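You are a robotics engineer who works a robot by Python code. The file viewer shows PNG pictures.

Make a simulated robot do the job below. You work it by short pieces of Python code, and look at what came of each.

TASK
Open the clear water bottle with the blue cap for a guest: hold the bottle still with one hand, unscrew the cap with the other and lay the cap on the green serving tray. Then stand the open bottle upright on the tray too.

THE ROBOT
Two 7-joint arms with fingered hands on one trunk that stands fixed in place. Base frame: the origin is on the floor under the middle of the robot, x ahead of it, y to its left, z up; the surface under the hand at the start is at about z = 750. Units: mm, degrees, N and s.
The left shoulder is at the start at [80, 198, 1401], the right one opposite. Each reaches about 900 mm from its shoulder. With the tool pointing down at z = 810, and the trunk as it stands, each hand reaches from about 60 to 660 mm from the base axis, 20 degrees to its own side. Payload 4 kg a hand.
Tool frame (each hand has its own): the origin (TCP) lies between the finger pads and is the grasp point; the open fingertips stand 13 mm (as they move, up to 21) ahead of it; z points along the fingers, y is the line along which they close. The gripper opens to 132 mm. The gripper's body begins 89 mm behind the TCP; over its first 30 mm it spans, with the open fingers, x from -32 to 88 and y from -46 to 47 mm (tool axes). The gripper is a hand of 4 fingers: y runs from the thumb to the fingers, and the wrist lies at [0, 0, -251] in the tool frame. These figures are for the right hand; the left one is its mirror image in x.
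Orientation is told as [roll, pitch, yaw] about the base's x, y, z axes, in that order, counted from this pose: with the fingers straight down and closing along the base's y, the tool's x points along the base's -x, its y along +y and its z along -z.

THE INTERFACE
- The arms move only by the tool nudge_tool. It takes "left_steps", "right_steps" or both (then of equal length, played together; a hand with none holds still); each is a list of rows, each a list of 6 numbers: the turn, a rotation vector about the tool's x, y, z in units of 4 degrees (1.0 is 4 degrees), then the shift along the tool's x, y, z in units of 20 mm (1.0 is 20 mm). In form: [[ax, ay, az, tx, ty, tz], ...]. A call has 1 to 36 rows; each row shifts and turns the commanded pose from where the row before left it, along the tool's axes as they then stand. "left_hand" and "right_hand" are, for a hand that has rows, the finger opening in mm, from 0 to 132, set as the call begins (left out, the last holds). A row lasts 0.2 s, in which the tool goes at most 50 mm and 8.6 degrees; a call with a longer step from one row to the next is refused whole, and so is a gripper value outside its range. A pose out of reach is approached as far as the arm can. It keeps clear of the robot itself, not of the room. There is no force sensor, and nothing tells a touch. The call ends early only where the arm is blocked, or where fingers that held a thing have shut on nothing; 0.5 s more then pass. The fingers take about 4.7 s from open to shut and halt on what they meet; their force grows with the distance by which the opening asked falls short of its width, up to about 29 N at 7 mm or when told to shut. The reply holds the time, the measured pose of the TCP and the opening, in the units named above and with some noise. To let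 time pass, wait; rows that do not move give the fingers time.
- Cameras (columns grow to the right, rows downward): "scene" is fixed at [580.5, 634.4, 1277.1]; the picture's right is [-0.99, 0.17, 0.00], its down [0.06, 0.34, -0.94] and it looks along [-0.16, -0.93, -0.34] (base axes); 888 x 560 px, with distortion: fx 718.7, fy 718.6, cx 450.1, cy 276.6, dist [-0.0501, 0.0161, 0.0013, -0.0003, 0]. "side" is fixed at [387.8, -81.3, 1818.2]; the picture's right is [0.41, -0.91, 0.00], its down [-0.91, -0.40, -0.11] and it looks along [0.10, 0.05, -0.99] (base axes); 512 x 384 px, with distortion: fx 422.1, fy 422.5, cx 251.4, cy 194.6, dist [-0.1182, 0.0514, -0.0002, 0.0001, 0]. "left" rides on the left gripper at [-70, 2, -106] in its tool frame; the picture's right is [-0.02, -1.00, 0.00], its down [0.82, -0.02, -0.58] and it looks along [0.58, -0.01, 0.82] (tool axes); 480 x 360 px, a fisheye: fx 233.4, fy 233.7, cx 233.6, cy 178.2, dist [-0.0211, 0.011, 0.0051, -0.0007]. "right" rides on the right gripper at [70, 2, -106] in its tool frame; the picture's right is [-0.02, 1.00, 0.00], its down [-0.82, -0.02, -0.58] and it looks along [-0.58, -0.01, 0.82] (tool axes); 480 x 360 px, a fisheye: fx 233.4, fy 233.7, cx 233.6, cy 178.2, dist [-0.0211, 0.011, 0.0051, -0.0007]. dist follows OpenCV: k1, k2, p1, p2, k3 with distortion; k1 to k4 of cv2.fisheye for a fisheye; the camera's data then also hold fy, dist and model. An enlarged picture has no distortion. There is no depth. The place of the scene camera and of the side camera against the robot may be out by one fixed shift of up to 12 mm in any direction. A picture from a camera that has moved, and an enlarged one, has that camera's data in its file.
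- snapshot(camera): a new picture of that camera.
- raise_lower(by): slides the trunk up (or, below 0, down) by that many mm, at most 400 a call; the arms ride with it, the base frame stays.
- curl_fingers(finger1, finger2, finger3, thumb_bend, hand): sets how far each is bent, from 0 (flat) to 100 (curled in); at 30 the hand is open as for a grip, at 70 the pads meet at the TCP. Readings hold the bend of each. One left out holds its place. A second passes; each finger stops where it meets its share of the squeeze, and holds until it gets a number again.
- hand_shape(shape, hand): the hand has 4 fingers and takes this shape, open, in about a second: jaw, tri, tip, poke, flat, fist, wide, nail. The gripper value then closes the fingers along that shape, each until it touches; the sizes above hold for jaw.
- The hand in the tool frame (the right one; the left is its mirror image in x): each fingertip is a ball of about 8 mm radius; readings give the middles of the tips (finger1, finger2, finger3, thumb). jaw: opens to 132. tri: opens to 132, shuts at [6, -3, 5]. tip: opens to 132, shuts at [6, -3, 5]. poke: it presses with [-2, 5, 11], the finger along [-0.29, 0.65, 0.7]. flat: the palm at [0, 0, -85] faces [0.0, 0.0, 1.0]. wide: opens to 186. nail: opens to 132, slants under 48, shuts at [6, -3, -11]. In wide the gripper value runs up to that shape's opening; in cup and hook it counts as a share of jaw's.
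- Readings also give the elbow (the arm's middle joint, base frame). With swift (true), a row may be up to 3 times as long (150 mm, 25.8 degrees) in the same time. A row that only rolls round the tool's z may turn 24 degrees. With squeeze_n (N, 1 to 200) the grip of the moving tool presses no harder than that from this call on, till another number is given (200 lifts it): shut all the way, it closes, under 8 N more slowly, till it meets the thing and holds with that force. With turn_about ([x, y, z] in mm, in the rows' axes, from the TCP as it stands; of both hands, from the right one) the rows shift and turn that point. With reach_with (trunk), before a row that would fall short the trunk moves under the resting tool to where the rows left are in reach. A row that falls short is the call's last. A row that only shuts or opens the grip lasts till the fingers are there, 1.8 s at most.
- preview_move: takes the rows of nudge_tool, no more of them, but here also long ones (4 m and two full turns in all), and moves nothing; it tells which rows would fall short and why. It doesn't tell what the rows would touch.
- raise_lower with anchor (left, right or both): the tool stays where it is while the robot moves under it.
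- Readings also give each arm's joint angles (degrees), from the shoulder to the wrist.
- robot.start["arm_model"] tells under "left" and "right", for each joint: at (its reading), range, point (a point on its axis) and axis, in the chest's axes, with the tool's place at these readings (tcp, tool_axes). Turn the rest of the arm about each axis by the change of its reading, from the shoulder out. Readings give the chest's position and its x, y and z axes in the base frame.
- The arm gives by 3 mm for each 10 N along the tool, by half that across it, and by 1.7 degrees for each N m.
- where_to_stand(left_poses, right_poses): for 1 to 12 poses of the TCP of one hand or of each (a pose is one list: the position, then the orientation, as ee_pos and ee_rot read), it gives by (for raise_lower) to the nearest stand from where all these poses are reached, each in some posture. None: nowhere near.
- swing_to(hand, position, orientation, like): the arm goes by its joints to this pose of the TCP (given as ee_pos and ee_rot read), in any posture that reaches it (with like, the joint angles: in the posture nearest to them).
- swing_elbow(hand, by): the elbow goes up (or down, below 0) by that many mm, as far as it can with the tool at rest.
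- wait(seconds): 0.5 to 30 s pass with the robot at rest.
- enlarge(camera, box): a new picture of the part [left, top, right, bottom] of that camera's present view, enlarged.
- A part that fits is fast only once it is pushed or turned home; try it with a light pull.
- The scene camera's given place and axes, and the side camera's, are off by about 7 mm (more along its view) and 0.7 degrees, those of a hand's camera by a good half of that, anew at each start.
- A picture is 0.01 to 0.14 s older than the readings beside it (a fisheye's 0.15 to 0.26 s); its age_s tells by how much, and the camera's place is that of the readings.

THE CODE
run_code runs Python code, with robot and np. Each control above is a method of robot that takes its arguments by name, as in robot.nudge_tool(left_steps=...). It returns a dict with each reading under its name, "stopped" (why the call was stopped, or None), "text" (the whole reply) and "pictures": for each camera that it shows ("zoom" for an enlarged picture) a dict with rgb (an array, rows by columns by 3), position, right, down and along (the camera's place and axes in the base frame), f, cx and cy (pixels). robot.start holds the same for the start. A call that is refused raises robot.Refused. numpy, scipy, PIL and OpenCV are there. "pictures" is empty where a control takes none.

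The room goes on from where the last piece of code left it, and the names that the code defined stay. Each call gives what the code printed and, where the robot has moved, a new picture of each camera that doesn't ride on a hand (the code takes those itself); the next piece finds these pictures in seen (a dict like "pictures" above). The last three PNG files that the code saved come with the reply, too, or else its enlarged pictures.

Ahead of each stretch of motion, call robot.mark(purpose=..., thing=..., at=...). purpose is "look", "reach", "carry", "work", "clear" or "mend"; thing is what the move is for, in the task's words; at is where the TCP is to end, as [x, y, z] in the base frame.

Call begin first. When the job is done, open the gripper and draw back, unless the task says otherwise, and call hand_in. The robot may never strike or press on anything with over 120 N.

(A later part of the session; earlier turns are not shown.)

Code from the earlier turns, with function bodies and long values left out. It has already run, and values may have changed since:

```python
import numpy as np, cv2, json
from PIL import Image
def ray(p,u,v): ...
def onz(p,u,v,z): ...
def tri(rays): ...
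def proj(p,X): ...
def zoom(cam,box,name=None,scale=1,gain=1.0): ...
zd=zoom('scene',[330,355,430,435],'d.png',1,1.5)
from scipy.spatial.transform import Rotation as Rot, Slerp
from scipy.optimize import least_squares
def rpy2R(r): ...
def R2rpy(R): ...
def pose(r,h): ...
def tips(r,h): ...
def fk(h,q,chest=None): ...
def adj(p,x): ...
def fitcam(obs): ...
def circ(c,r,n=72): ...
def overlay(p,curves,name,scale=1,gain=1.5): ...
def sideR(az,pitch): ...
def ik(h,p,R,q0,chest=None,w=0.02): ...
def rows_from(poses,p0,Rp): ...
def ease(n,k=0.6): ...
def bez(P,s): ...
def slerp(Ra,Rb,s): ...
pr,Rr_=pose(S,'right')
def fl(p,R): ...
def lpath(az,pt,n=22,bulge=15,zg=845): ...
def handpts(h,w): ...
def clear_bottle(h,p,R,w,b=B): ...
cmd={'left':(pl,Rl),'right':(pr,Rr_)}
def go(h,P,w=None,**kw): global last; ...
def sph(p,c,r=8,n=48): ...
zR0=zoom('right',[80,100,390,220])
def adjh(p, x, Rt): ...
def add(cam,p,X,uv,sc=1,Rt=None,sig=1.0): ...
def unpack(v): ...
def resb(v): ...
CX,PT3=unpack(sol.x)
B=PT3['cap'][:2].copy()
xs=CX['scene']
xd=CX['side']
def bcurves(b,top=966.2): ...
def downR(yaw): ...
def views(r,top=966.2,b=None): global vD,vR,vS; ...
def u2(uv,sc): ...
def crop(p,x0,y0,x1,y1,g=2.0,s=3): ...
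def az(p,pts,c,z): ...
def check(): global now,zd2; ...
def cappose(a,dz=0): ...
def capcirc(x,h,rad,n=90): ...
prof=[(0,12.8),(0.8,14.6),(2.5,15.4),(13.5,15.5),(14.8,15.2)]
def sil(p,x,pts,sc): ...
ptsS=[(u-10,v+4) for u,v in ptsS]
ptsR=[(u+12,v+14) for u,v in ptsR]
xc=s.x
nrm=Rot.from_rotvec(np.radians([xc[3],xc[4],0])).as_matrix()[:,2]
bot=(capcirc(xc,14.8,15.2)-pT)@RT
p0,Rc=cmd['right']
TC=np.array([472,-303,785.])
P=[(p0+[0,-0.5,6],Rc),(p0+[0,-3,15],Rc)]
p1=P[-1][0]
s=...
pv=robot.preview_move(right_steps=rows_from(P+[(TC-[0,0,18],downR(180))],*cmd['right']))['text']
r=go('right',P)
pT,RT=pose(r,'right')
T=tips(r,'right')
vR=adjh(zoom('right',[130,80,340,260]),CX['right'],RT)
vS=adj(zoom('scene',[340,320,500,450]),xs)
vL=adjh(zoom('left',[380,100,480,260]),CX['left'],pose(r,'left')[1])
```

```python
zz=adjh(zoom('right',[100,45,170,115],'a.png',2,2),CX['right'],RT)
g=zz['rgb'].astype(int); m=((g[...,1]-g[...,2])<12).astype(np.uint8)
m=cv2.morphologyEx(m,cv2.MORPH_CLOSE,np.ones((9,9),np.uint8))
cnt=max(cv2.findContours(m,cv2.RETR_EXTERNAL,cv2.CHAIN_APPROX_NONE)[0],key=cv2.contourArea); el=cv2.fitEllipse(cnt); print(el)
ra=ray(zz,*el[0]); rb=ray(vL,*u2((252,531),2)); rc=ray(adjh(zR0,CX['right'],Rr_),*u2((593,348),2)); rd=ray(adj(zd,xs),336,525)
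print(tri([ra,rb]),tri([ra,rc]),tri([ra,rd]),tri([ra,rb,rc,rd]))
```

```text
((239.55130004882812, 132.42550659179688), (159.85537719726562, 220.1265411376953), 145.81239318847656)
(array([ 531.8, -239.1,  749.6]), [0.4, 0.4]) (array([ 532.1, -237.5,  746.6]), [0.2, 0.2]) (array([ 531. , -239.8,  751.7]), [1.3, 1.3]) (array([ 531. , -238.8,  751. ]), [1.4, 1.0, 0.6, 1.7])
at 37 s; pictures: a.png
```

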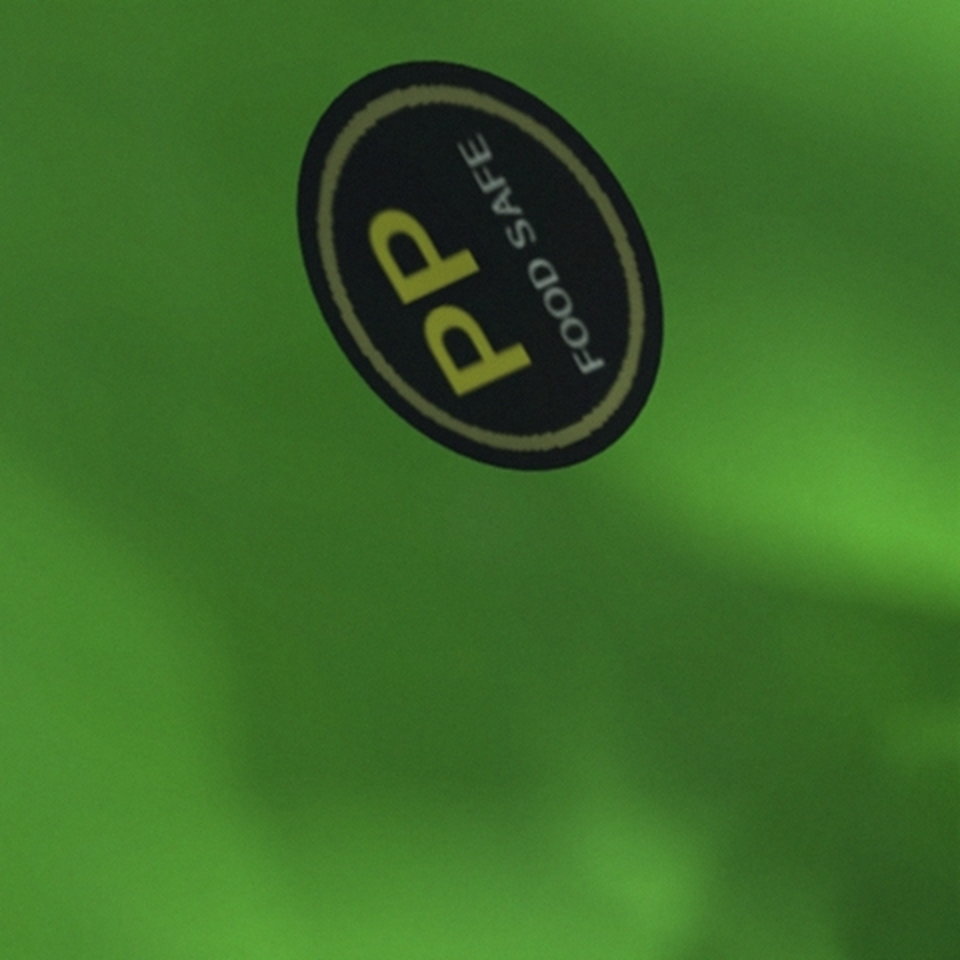

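```python
p0,Rc=cmd['right']
r=go('right',[(p0-[0,0,d],Rc) for d in (5,11,15,17)])
def tviews():
    zoom('right',[130,100,290,240],'a.png',2,2); zoom('scene',[375,375,445,430],'b.png',1.5,2); zoom('left',[425,190,475,255],'c.png',2,2)
tviews()
```

```text
stopped: None | aim [ 472. -303.  768.] [  0.   0. 180.]
time_s: 38.5
left_ee_pos: [528.6, 12.5, 839.0]
left_ee_rot: [1.3, -80.5, -15.1]
left_grip_width: 52.5
left_shape: jaw
left_bend: [54.0, 54.0, 55.0, 54.0]
left_fingertips: [[-17.4, 34.3, 4.2], [17.5, 33.3, 4.1], [17.8, -33.6, 3.6], [-18.5, -32.8, 5.4]]
left_joint angles: [-31.3, -7.1, -0.2, 68.1, 35.4, 29.8, 45.1]
left_elbow: [71.8, 203.0, 1062.5]
right_ee_pos: [472.1, -304.0, 768.6]
right_ee_rot: [0.3, -0.2, -179.8]
right_grip_width: 26.6
right_shape: jaw
right_bend: [62.0, 62.0, 56.0, 64.0]
right_fingertips: [[18.4, 21.0, 5.0], [-18.0, 21.3, 4.9], [-18.0, -29.7, 6.5], [20.8, -15.0, 2.9]]
right_joint angles: [14.9, -7.3, 49.2, 33.8, 153.0, 90.1, -131.6]
right_elbow: [193.1, -227.1, 1132.1]
right joints allow a turn about the tool's z of: [300.0, -40.0]
trunk travel left (down, up): [-811.0, 29.0]
chest position: [0.8, -1.0, 1399.7]
chest axes: [[1.0, 0.0, -0.0009], [0.0, 1.0, 0.0005], [0.0009, -0.0005, 1.0]]
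at 39 s; pictures: scene, side, a.png, b.png, c.png
```

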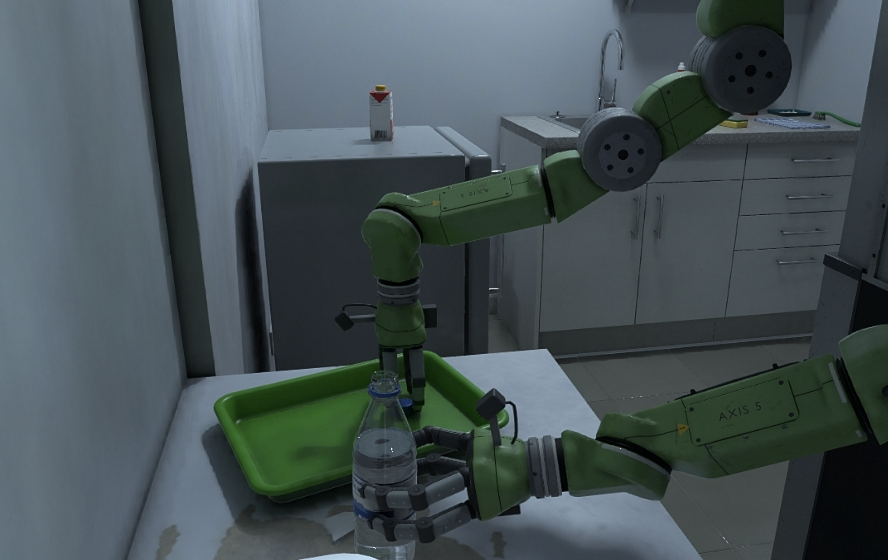

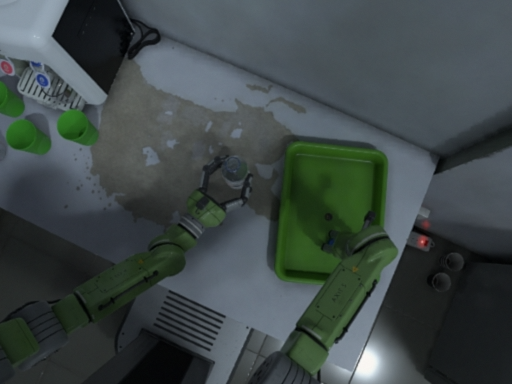

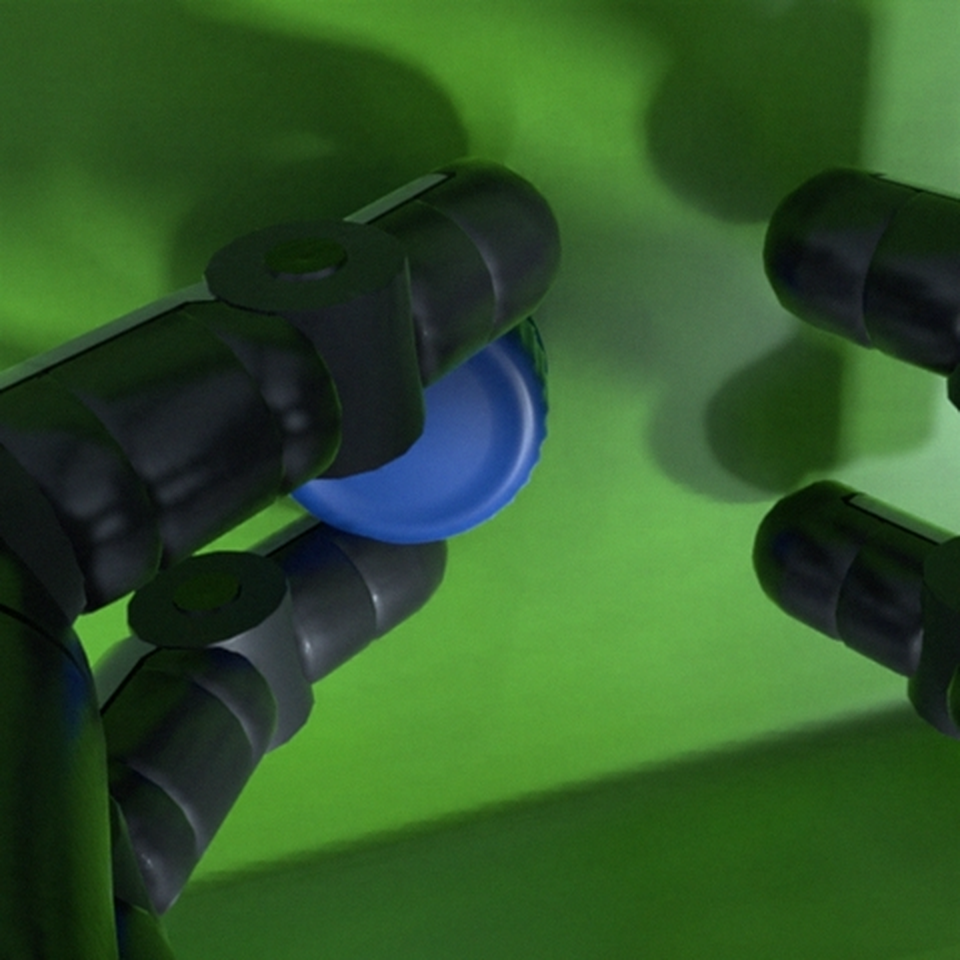

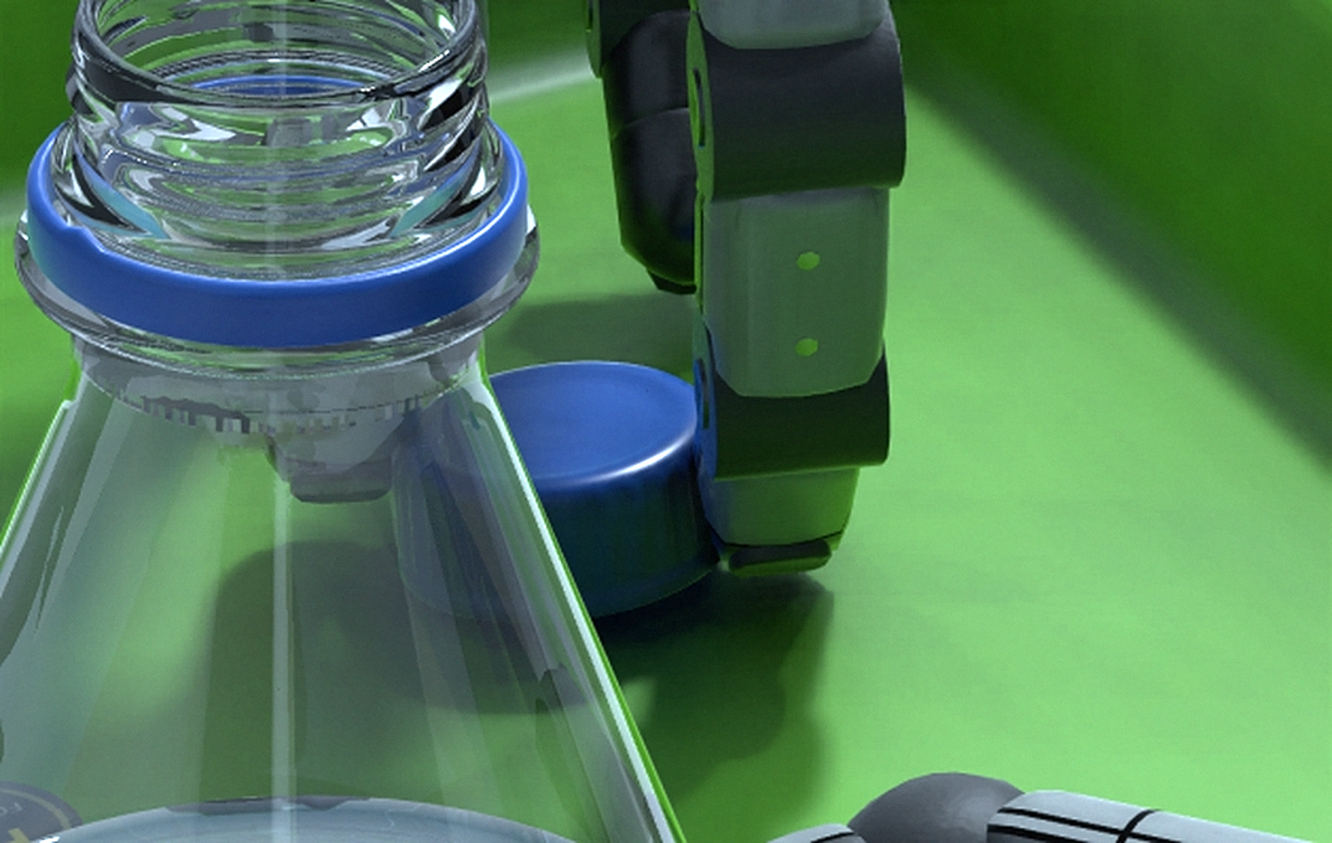

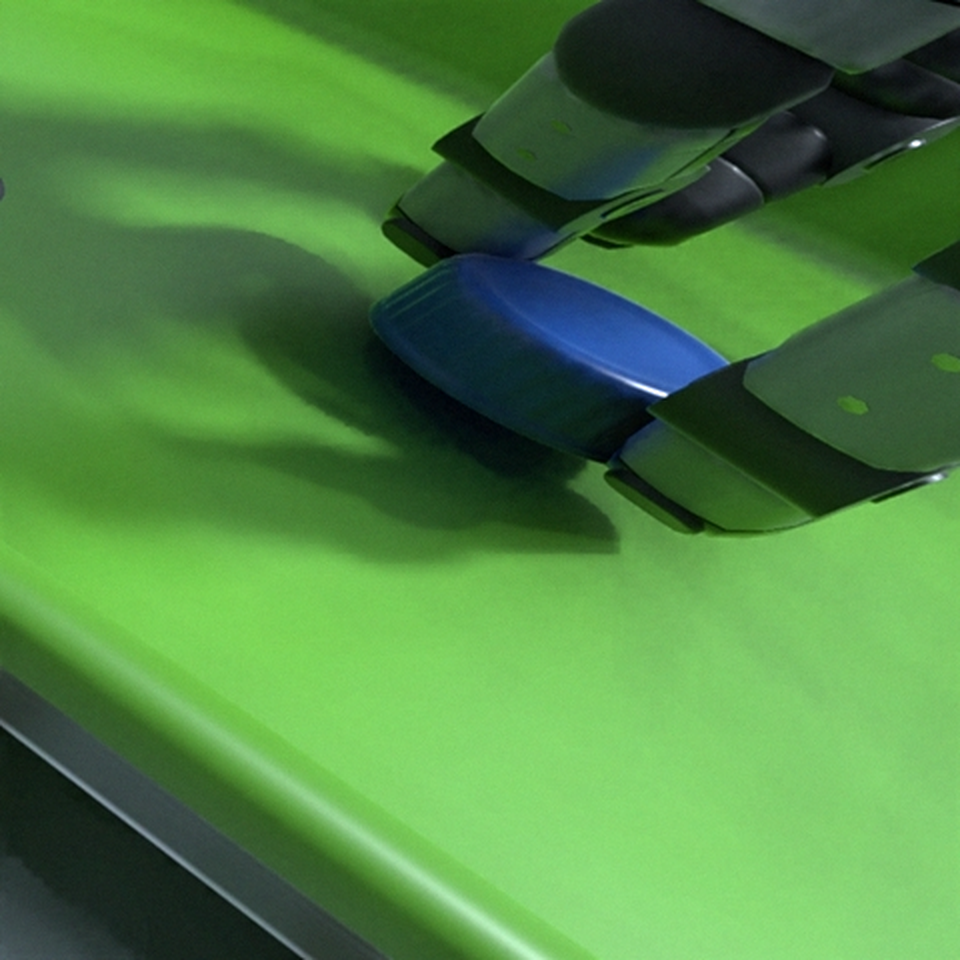

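```python
cL=adjh(zoom('left',[425,190,475,255]),CX['left'],pose(r,'left')[1])
for zf_ in (746,750):
    s0=onz(vL,*u2((598,751),2),zf_); s1=onz(cL,*u2((619,552),2),zf_)
    n0=onz(vL,*u2((782,723),2),zf_); n1=onz(cL,*u2((700,533),2),zf_)
    print(s0,s1,n0,n1); d0=(n0-s0)[:2]; d1=(n1-s1)[:2]; print(d0,d1, 18.5*(d1@(d0-d1))/((d0-d1)@(d0-d1)))
cS=adj(zoom('scene',[375,375,445,430]),xs)
s0=onz(vS,*u2((648,638),1.5),750); s1=onz(cS,*u2((832,592),1.5),750); n0=onz(vS,*u2((669,531),1.5),750); n1=onz(cS,*u2((827,568),1.5),750)
d0=(n0-s0)[:2]; d1=(n1-s1)[:2]; print(d0,d1, 18.5*(d1@(d0-d1))/((d0-d1)@(d0-d1)))
zz2=adjh(zoom('right',[80,20,170,100]),CX['right'],RT)
g=zz2['rgb'].astype(int); m=((g[...,1]-g[...,2])<12).astype(np.uint8)
m=cv2.morphologyEx(m,cv2.MORPH_CLOSE,np.ones((9,9),np.uint8))
cnt=max(cv2.findContours(m,cv2.RETR_EXTERNAL,cv2.CHAIN_APPROX_NONE)[0],key=cv2.contourArea); el2=cv2.fitEllipse(cnt); print(el2, tri([ra,ray(zz2,*el2[0])]))
```

```text
[ 455.8 -260.8  746. ] [ 451.2 -271.9  746. ] [ 450.4 -318.1  746. ] [ 450.5 -287.7  746. ]
[ -5.4 -57.3] [ -0.7 -15.8] 6.984464862770134
[ 455.4 -254.1  750. ] [ 450.9 -264.9  750. ] [ 450.1 -310.1  750. ] [ 450.2 -280.4  750. ]
[ -5.3 -56. ] [ -0.7 -15.4] 6.98446872781406
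[-11.6 -46.4] [-0.2 -4.5] 1.87727905717066
((283.9656677246094, 296.9900207519531), (116.8006362915039, 164.67953491210938), 143.18760681152344) (array([ 531.2, -236.1,  742.4]), [0.6, 0.6])
at 39 s; pictures: 121_zoom.png, 122_zoom.png, 123_zoom.png
```

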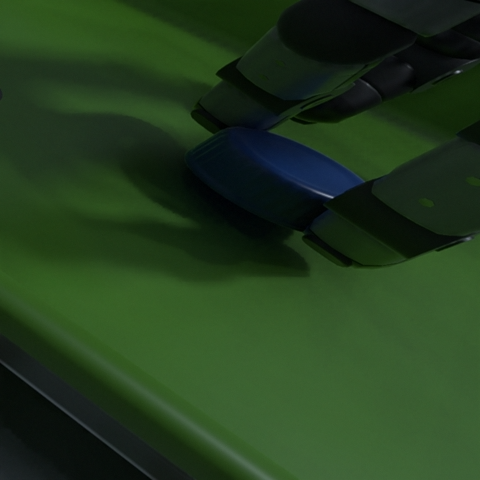

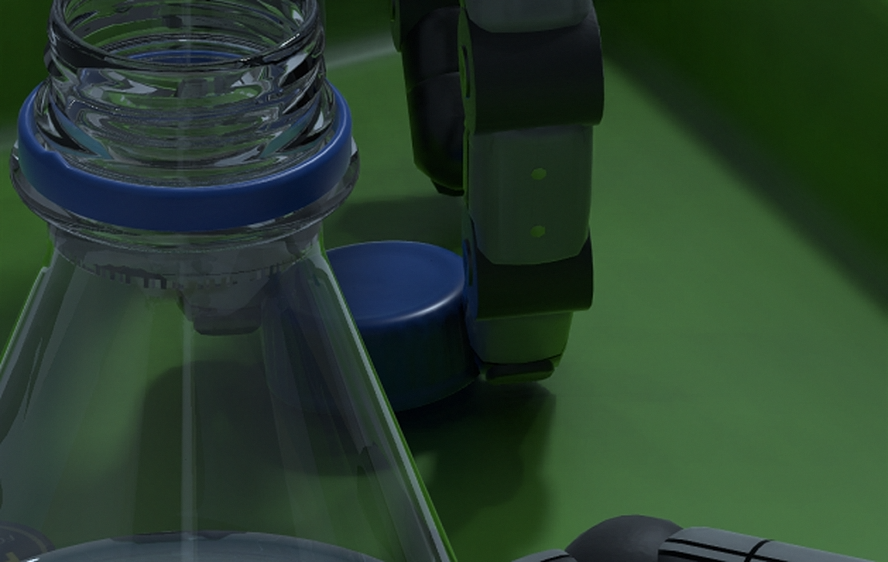

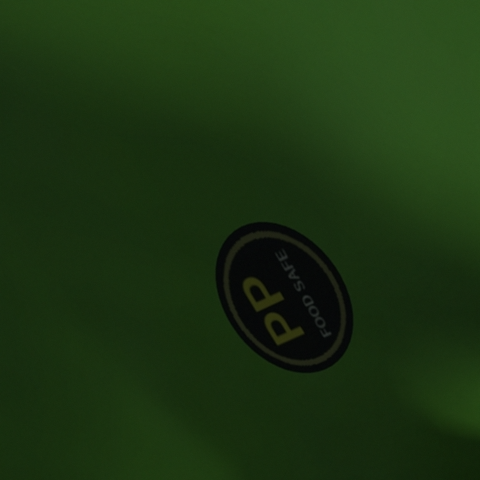

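```python
p0,Rc=cmd['right']
r=go('right',[(p0-[0,0,d],Rc) for d in (2,3.6)])
zoom('left',[425,190,475,255],'d.png',2,2)
robot.mark(purpose='clear',thing='blue cap',at=[450.,-380.,990.])
r=robot.curl_fingers(finger3=42,thumb_bend=65,hand='right'); last=r; print(r['text'])
tviews()
Image.fromarray(np.hstack([np.array(Image.open('d.png')),np.array(Image.open('c.png'))])).save('c.png')
```

```text
stopped: None | aim [ 472.  -303.   764.4] [  0.   0. 180.]
time_s: 39.2
left_ee_pos: [528.1, 12.8, 839.1]
left_ee_rot: [1.1, -80.6, -15.0]
left_grip_width: 52.5
left_shape: jaw
left_bend: [54.0, 54.0, 55.0, 54.0]
left_fingertips: [[-17.4, 34.3, 4.2], [17.5, 33.3, 4.1], [17.8, -33.6, 3.6], [-18.5, -32.8, 5.4]]
left_joint angles: [-31.3, -7.1, -0.3, 68.0, 35.2, 29.9, 45.3]
left_elbow: [74.8, 204.9, 1062.8]
right_ee_pos: [470.9, -303.6, 768.2]
right_ee_rot: [0.2, 0.0, -179.8]
right_grip_width: 27.0
right_shape: jaw
right_bend: [62.0, 62.0, 56.0, 64.0]
right_fingertips: [[18.4, 21.0, 5.0], [-18.0, 21.3, 4.9], [-18.0, -29.7, 6.5], [20.8, -15.0, 2.9]]
right_joint angles: [15.0, -7.0, 48.8, 33.7, 153.4, 89.7, -131.6]
right_elbow: [193.1, -227.1, 1132.1]
right joints allow a turn about the tool's z of: [300.0, -40.0]
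trunk travel left (down, up): [-811.0, 29.0]
chest position: [-0.1, -0.7, 1399.6]
chest axes: [[1.0, 0.0, -0.0002], [0.0, 1.0, 0.0], [0.0002, 0.0, 1.0]]
time_s: 40.5
left_ee_pos: [528.7, 12.7, 839.0]
left_ee_rot: [1.2, -80.5, -15.1]
left_grip_width: 52.5
left_shape: jaw
left_bend: [54.0, 54.0, 55.0, 54.0]
left_fingertips: [[-17.4, 34.3, 4.2], [17.5, 33.3, 4.1], [17.8, -33.6, 3.6], [-18.5, -32.8, 5.4]]
left_joint angles: [-31.3, -7.1, -0.2, 68.0, 35.3, 29.8, 45.2]
left_elbow: [73.7, 200.4, 1061.9]
right_ee_pos: [472.7, -303.0, 766.4]
right_ee_rot: [0.2, 0.0, -179.8]
right_grip_width: 24.6
right_shape: fingers
right_bend: [63.0, 63.0, 40.0, 61.0]
right_fingertips: [[17.8, 20.0, 5.2], [-18.0, 21.3, 4.9], [-17.7, -57.1, 6.0], [21.2, -18.7, 2.6]]
right_joint angles: [14.9, -6.8, 48.5, 33.5, 153.5, 89.6, -131.5]
right_elbow: [195.0, -230.4, 1128.3]
trunk travel left (down, up): [-811.0, 29.0]
chest position: [1.8, -0.4, 1399.3]
chest axes: [[1.0, 0.0001, -0.0008], [-0.0001, 1.0, 0.0002], [0.0008, -0.0002, 1.0]]
at 40 s; pictures: scene, side, a.png, b.png, c.png
```

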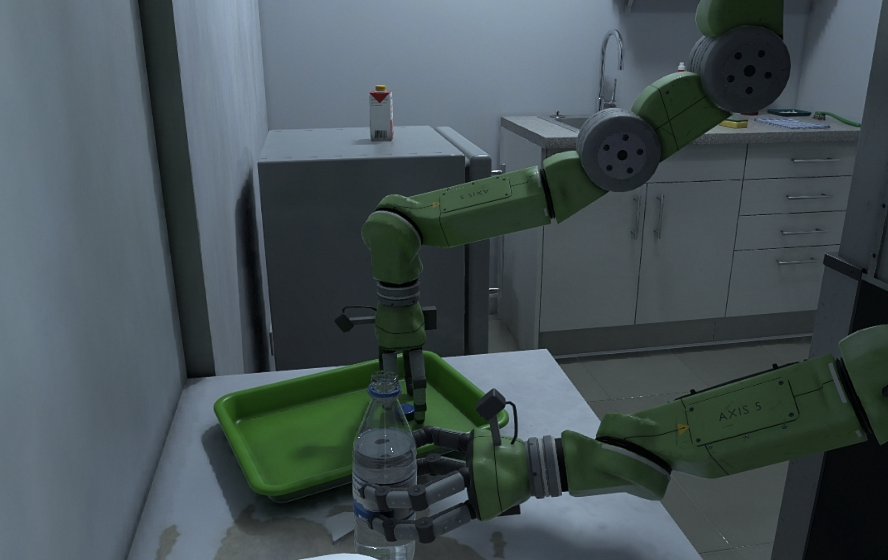

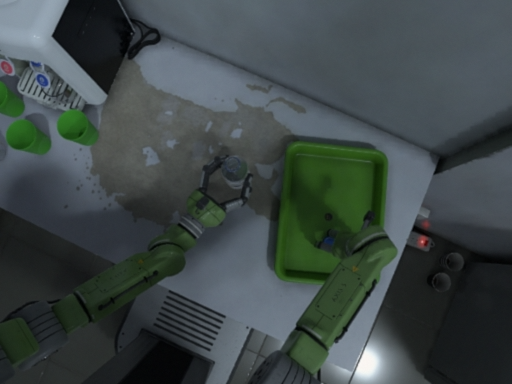

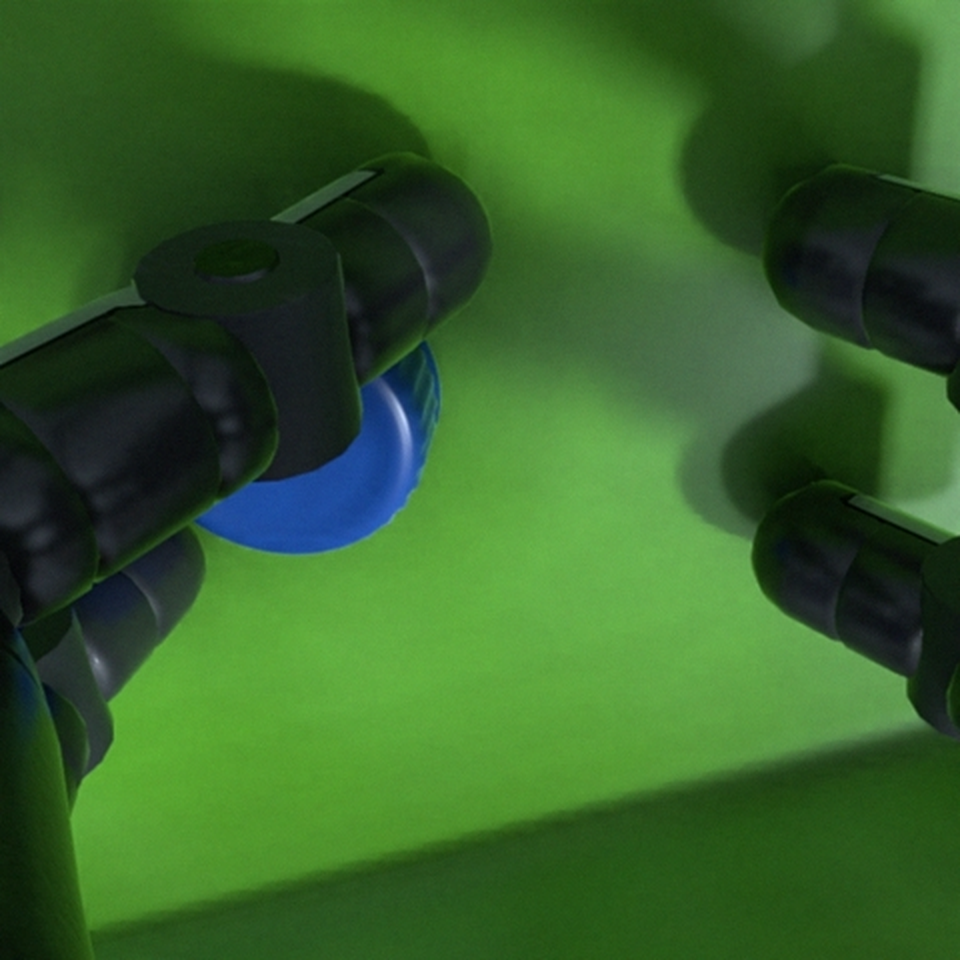

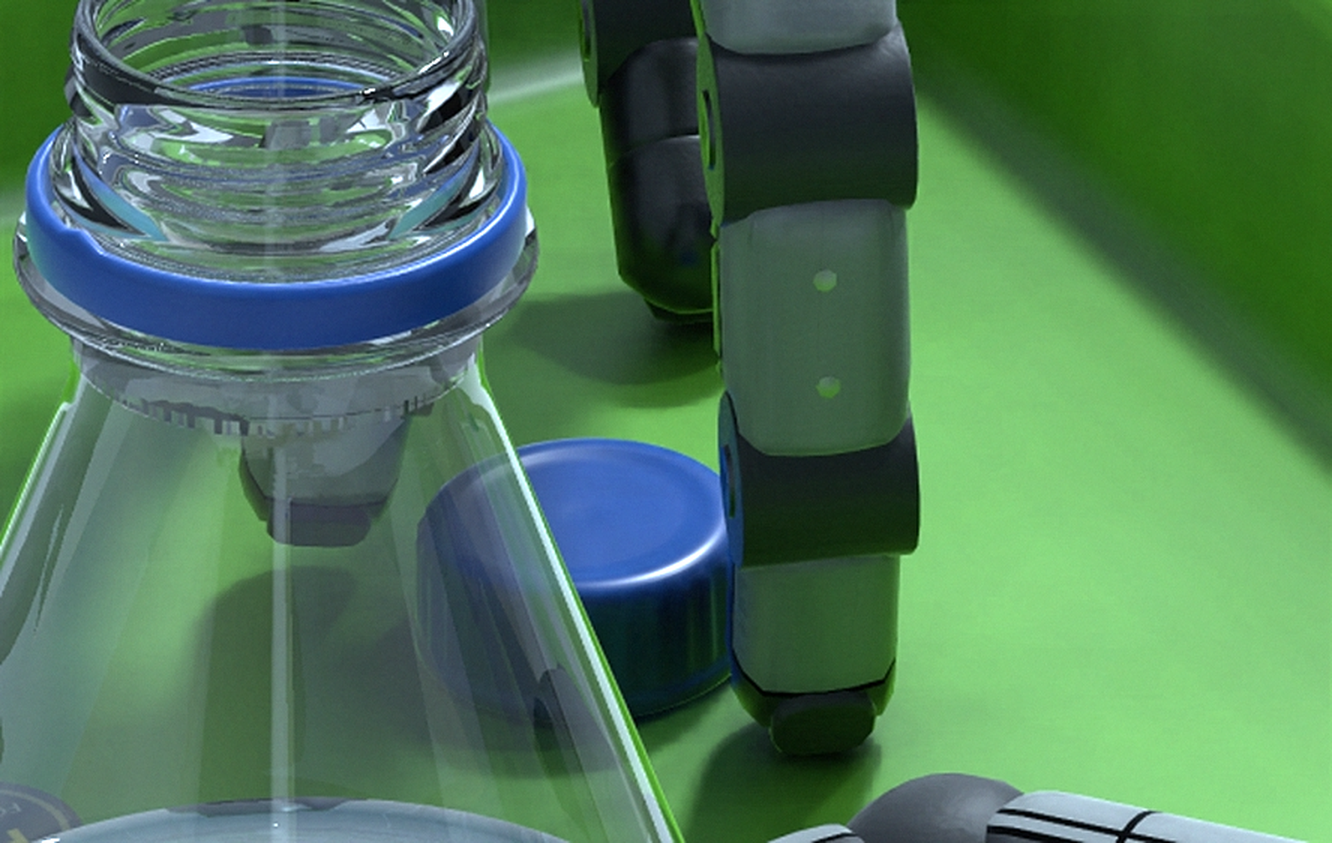

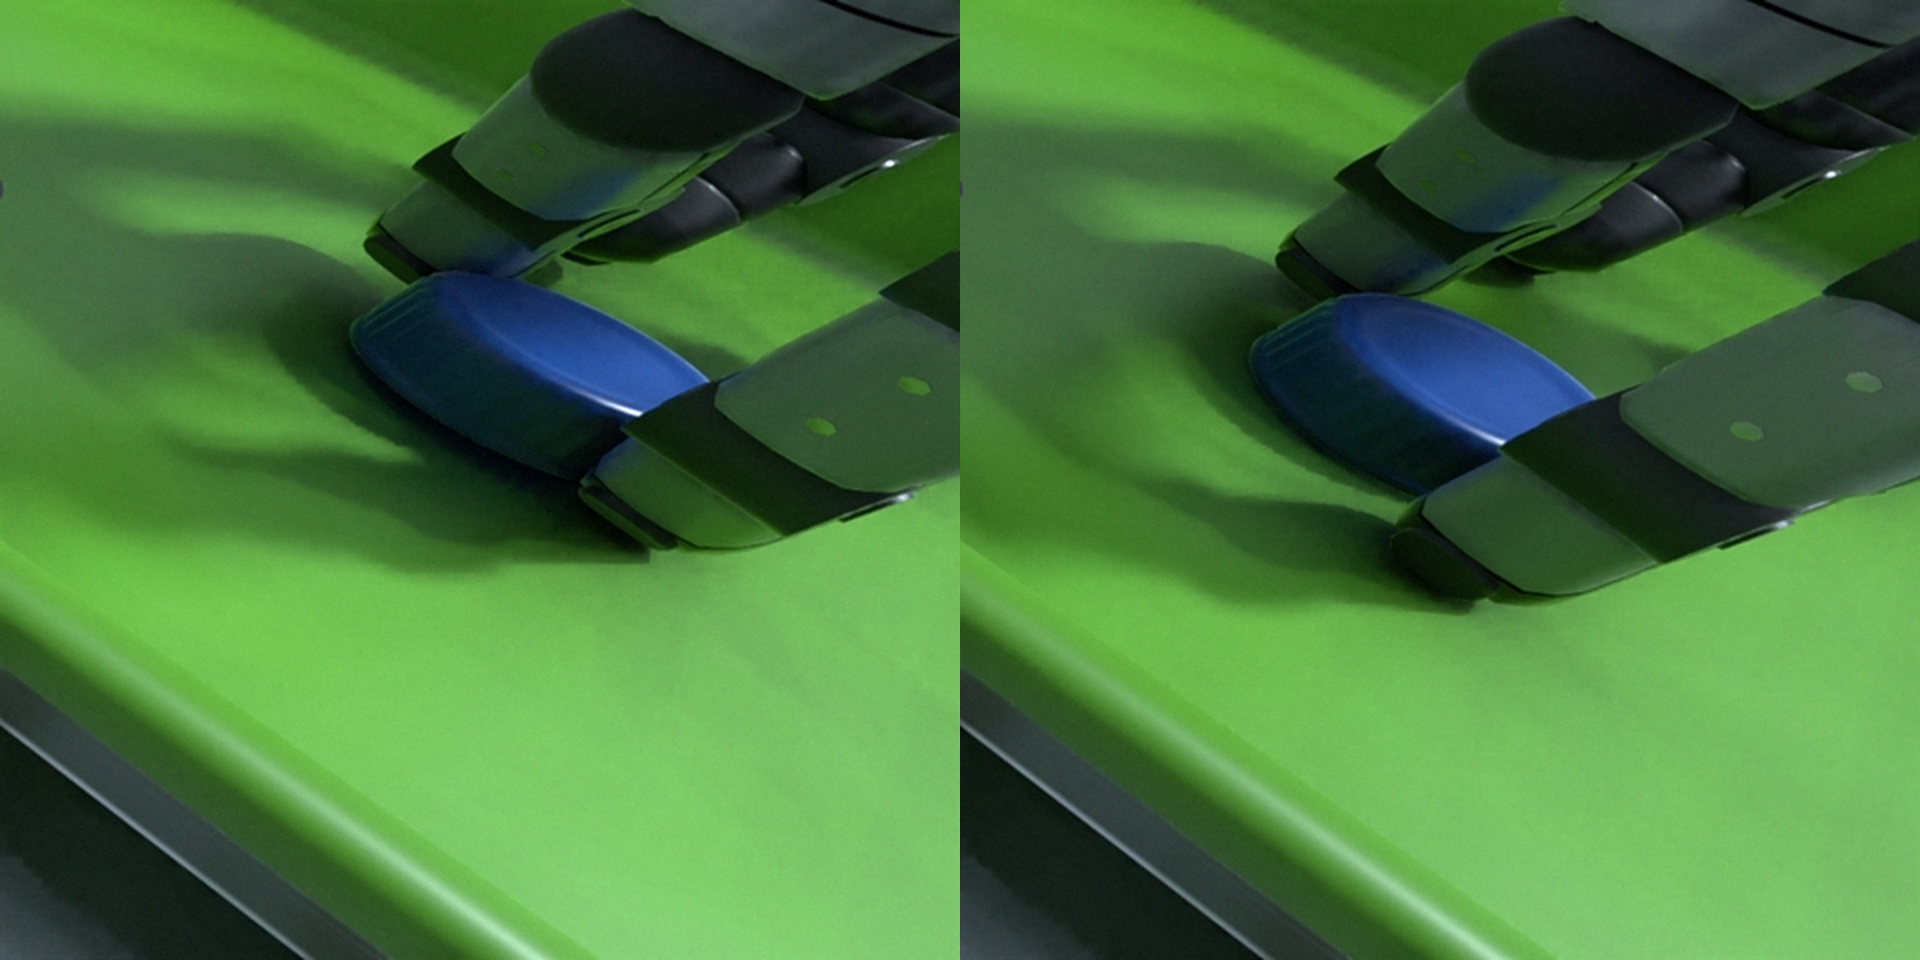

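```python
p0,Rc=cmd['right']
r=go('right',[(p0+[0,0,d],Rc) for d in (5,15,30)])
zoom('right',[100,60,290,240],'a.png',2,2); zoom('scene',[345,345,465,440],'b.png',1.5,2);
```

```text
stopped: None | aim [ 472.  -303.   794.4] [  0.   0. 180.]
time_s: 41.6
left_ee_pos: [528.4, 12.7, 839.0]
left_ee_rot: [1.4, -80.6, -15.3]
left_grip_width: 52.5
left_shape: jaw
left_bend: [54.0, 54.0, 55.0, 54.0]
left_fingertips: [[-17.4, 34.3, 4.2], [17.5, 33.3, 4.1], [17.8, -33.6, 3.6], [-18.5, -32.8, 5.4]]
left_joint angles: [-31.3, -7.1, -0.2, 68.0, 35.3, 29.8, 45.2]
left_elbow: [73.7, 200.4, 1061.9]
right_ee_pos: [471.1, -301.8, 796.3]
right_ee_rot: [0.3, 0.0, -179.8]
right_grip_width: 21.6
right_shape: fingers
right_bend: [63.0, 63.0, 40.0, 65.0]
right_fingertips: [[17.8, 20.0, 5.2], [-18.0, 21.3, 4.9], [-17.6, -56.5, 5.1], [18.9, -16.0, 5.0]]
right_joint angles: [14.9, -10.9, 54.4, 36.3, 151.0, 95.4, -133.8]
right_elbow: [187.6, -225.2, 1138.6]
right joints allow a turn about the tool's z of: [310.0, -40.0]
trunk travel left (down, up): [-811.0, 29.0]
chest position: [1.6, -0.5, 1399.3]
chest axes: [[1.0, 0.0, -0.0006], [0.0, 1.0, 0.0003], [0.0006, -0.0003, 1.0]]
at 42 s; pictures: scene, side, a.png, b.png
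```

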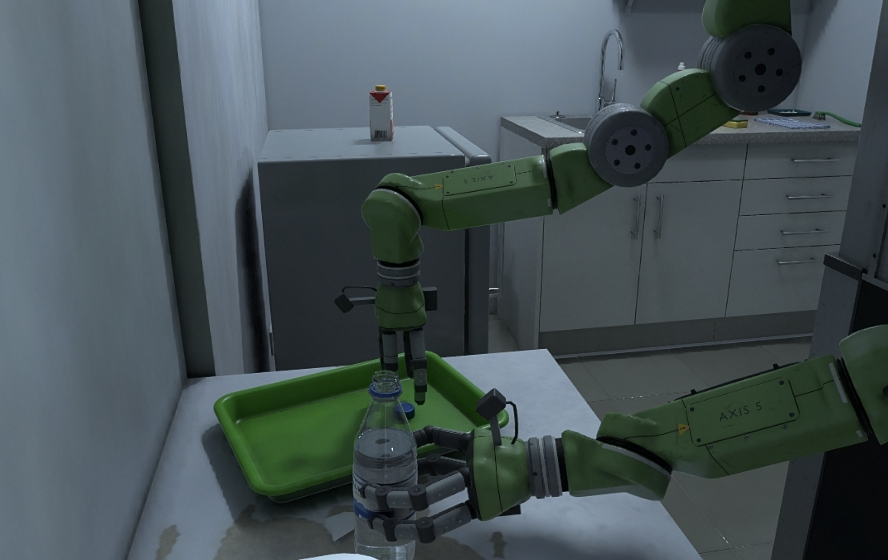

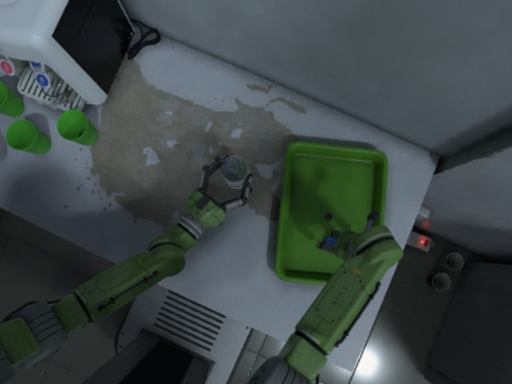

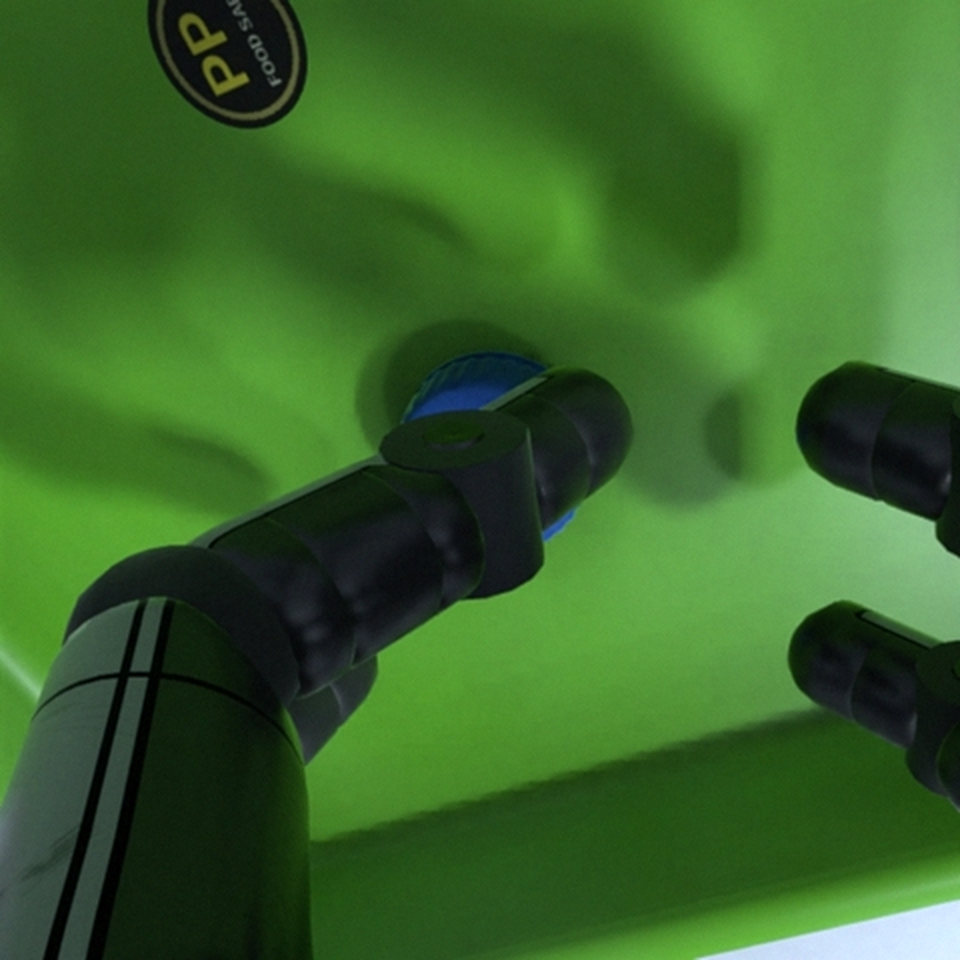

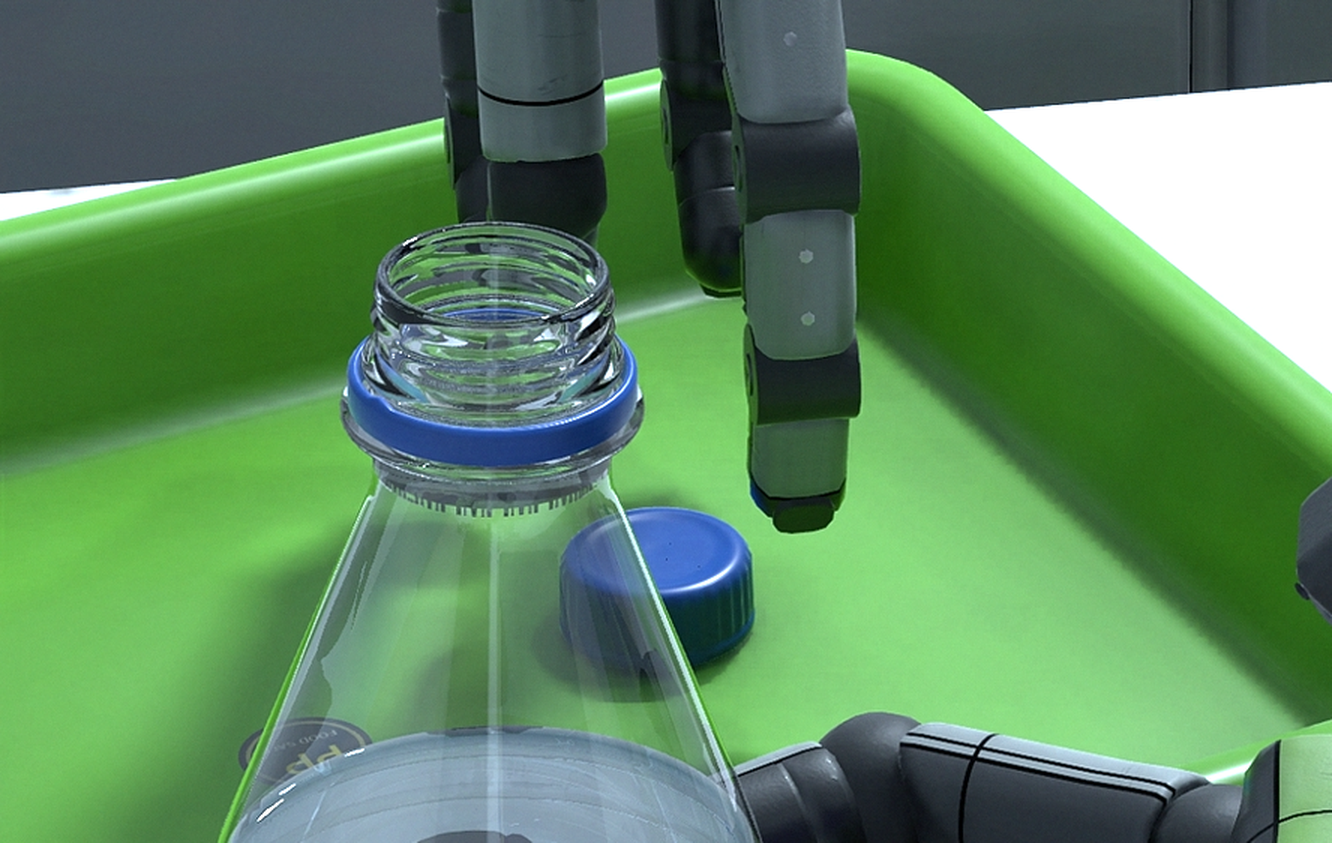

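```python
p0,Rc=cmd['right']; E=np.array([450,-380,990.])
r=go('right',[(bez([p0,p0+[0,0,110],E],s),Rc) for s in ease(10,0.5)],90)
pl2,Rl2=pose(r,'left')
wS=adj(zoom('scene',[300,355,500,560]),xs); overlay(wS,bcurves(B),'o1.png',1.5)
wD=adj(zoom('side',[196,140,276,200]),xd); overlay(wD,bcurves(B)[:1]+bcurves(B)[-1:],'o2.png',2)
wR=adjh(zoom('right',[0,100,90,230]),CX['right'],pose(r,'right')[1]); 
wL=adjh(zoom('left',[120,0,350,330]),CX['left'],Rl2); overlay(wL,bcurves(B)[2:],'o3.png',2)
```

```text
stopped: None | aim [ 450. -380.  990.] [  0.   0. 180.]
time_s: 44.1
left_ee_pos: [528.6, 12.5, 839.0]
left_ee_rot: [1.7, -80.5, -15.5]
left_grip_width: 52.5
left_shape: jaw
left_bend: [54.0, 54.0, 55.0, 54.0]
left_fingertips: [[-17.4, 34.3, 4.2], [17.5, 33.3, 4.1], [17.8, -33.6, 3.6], [-18.5, -32.8, 5.4]]
left_joint angles: [-31.3, -6.9, -0.8, 68.4, 35.4, 29.7, 45.1]
left_elbow: [77.5, 198.5, 1060.5]
right_ee_pos: [449.7, -379.4, 991.0]
right_ee_rot: [0.2, 0.0, -179.8]
right_grip_width: 89.1
right_shape: jaw
right_bend: [43.0, 43.0, 43.0, 44.0]
right_fingertips: [[18.5, 53.0, 5.4], [-18.4, 52.8, 5.8], [-17.7, -53.3, 5.8], [19.1, -52.6, 4.9]]
right_joint angles: [26.2, -21.5, 86.6, 38.9, 132.5, 130.7, -163.8]
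right_elbow: [171.8, -245.0, 1205.5]
right joints allow a turn about the tool's z of: [360.0, -10.0]
trunk travel left (down, up): [-811.0, 29.0]
chest position: [1.9, -2.0, 1398.1]
chest axes: [[1.0, 0.0, -0.0007], [0.0, 1.0, 0.0006], [0.0007, -0.0006, 1.0]]
at 44 s; pictures: scene, side, o1.png, o2.png, o3.png
```

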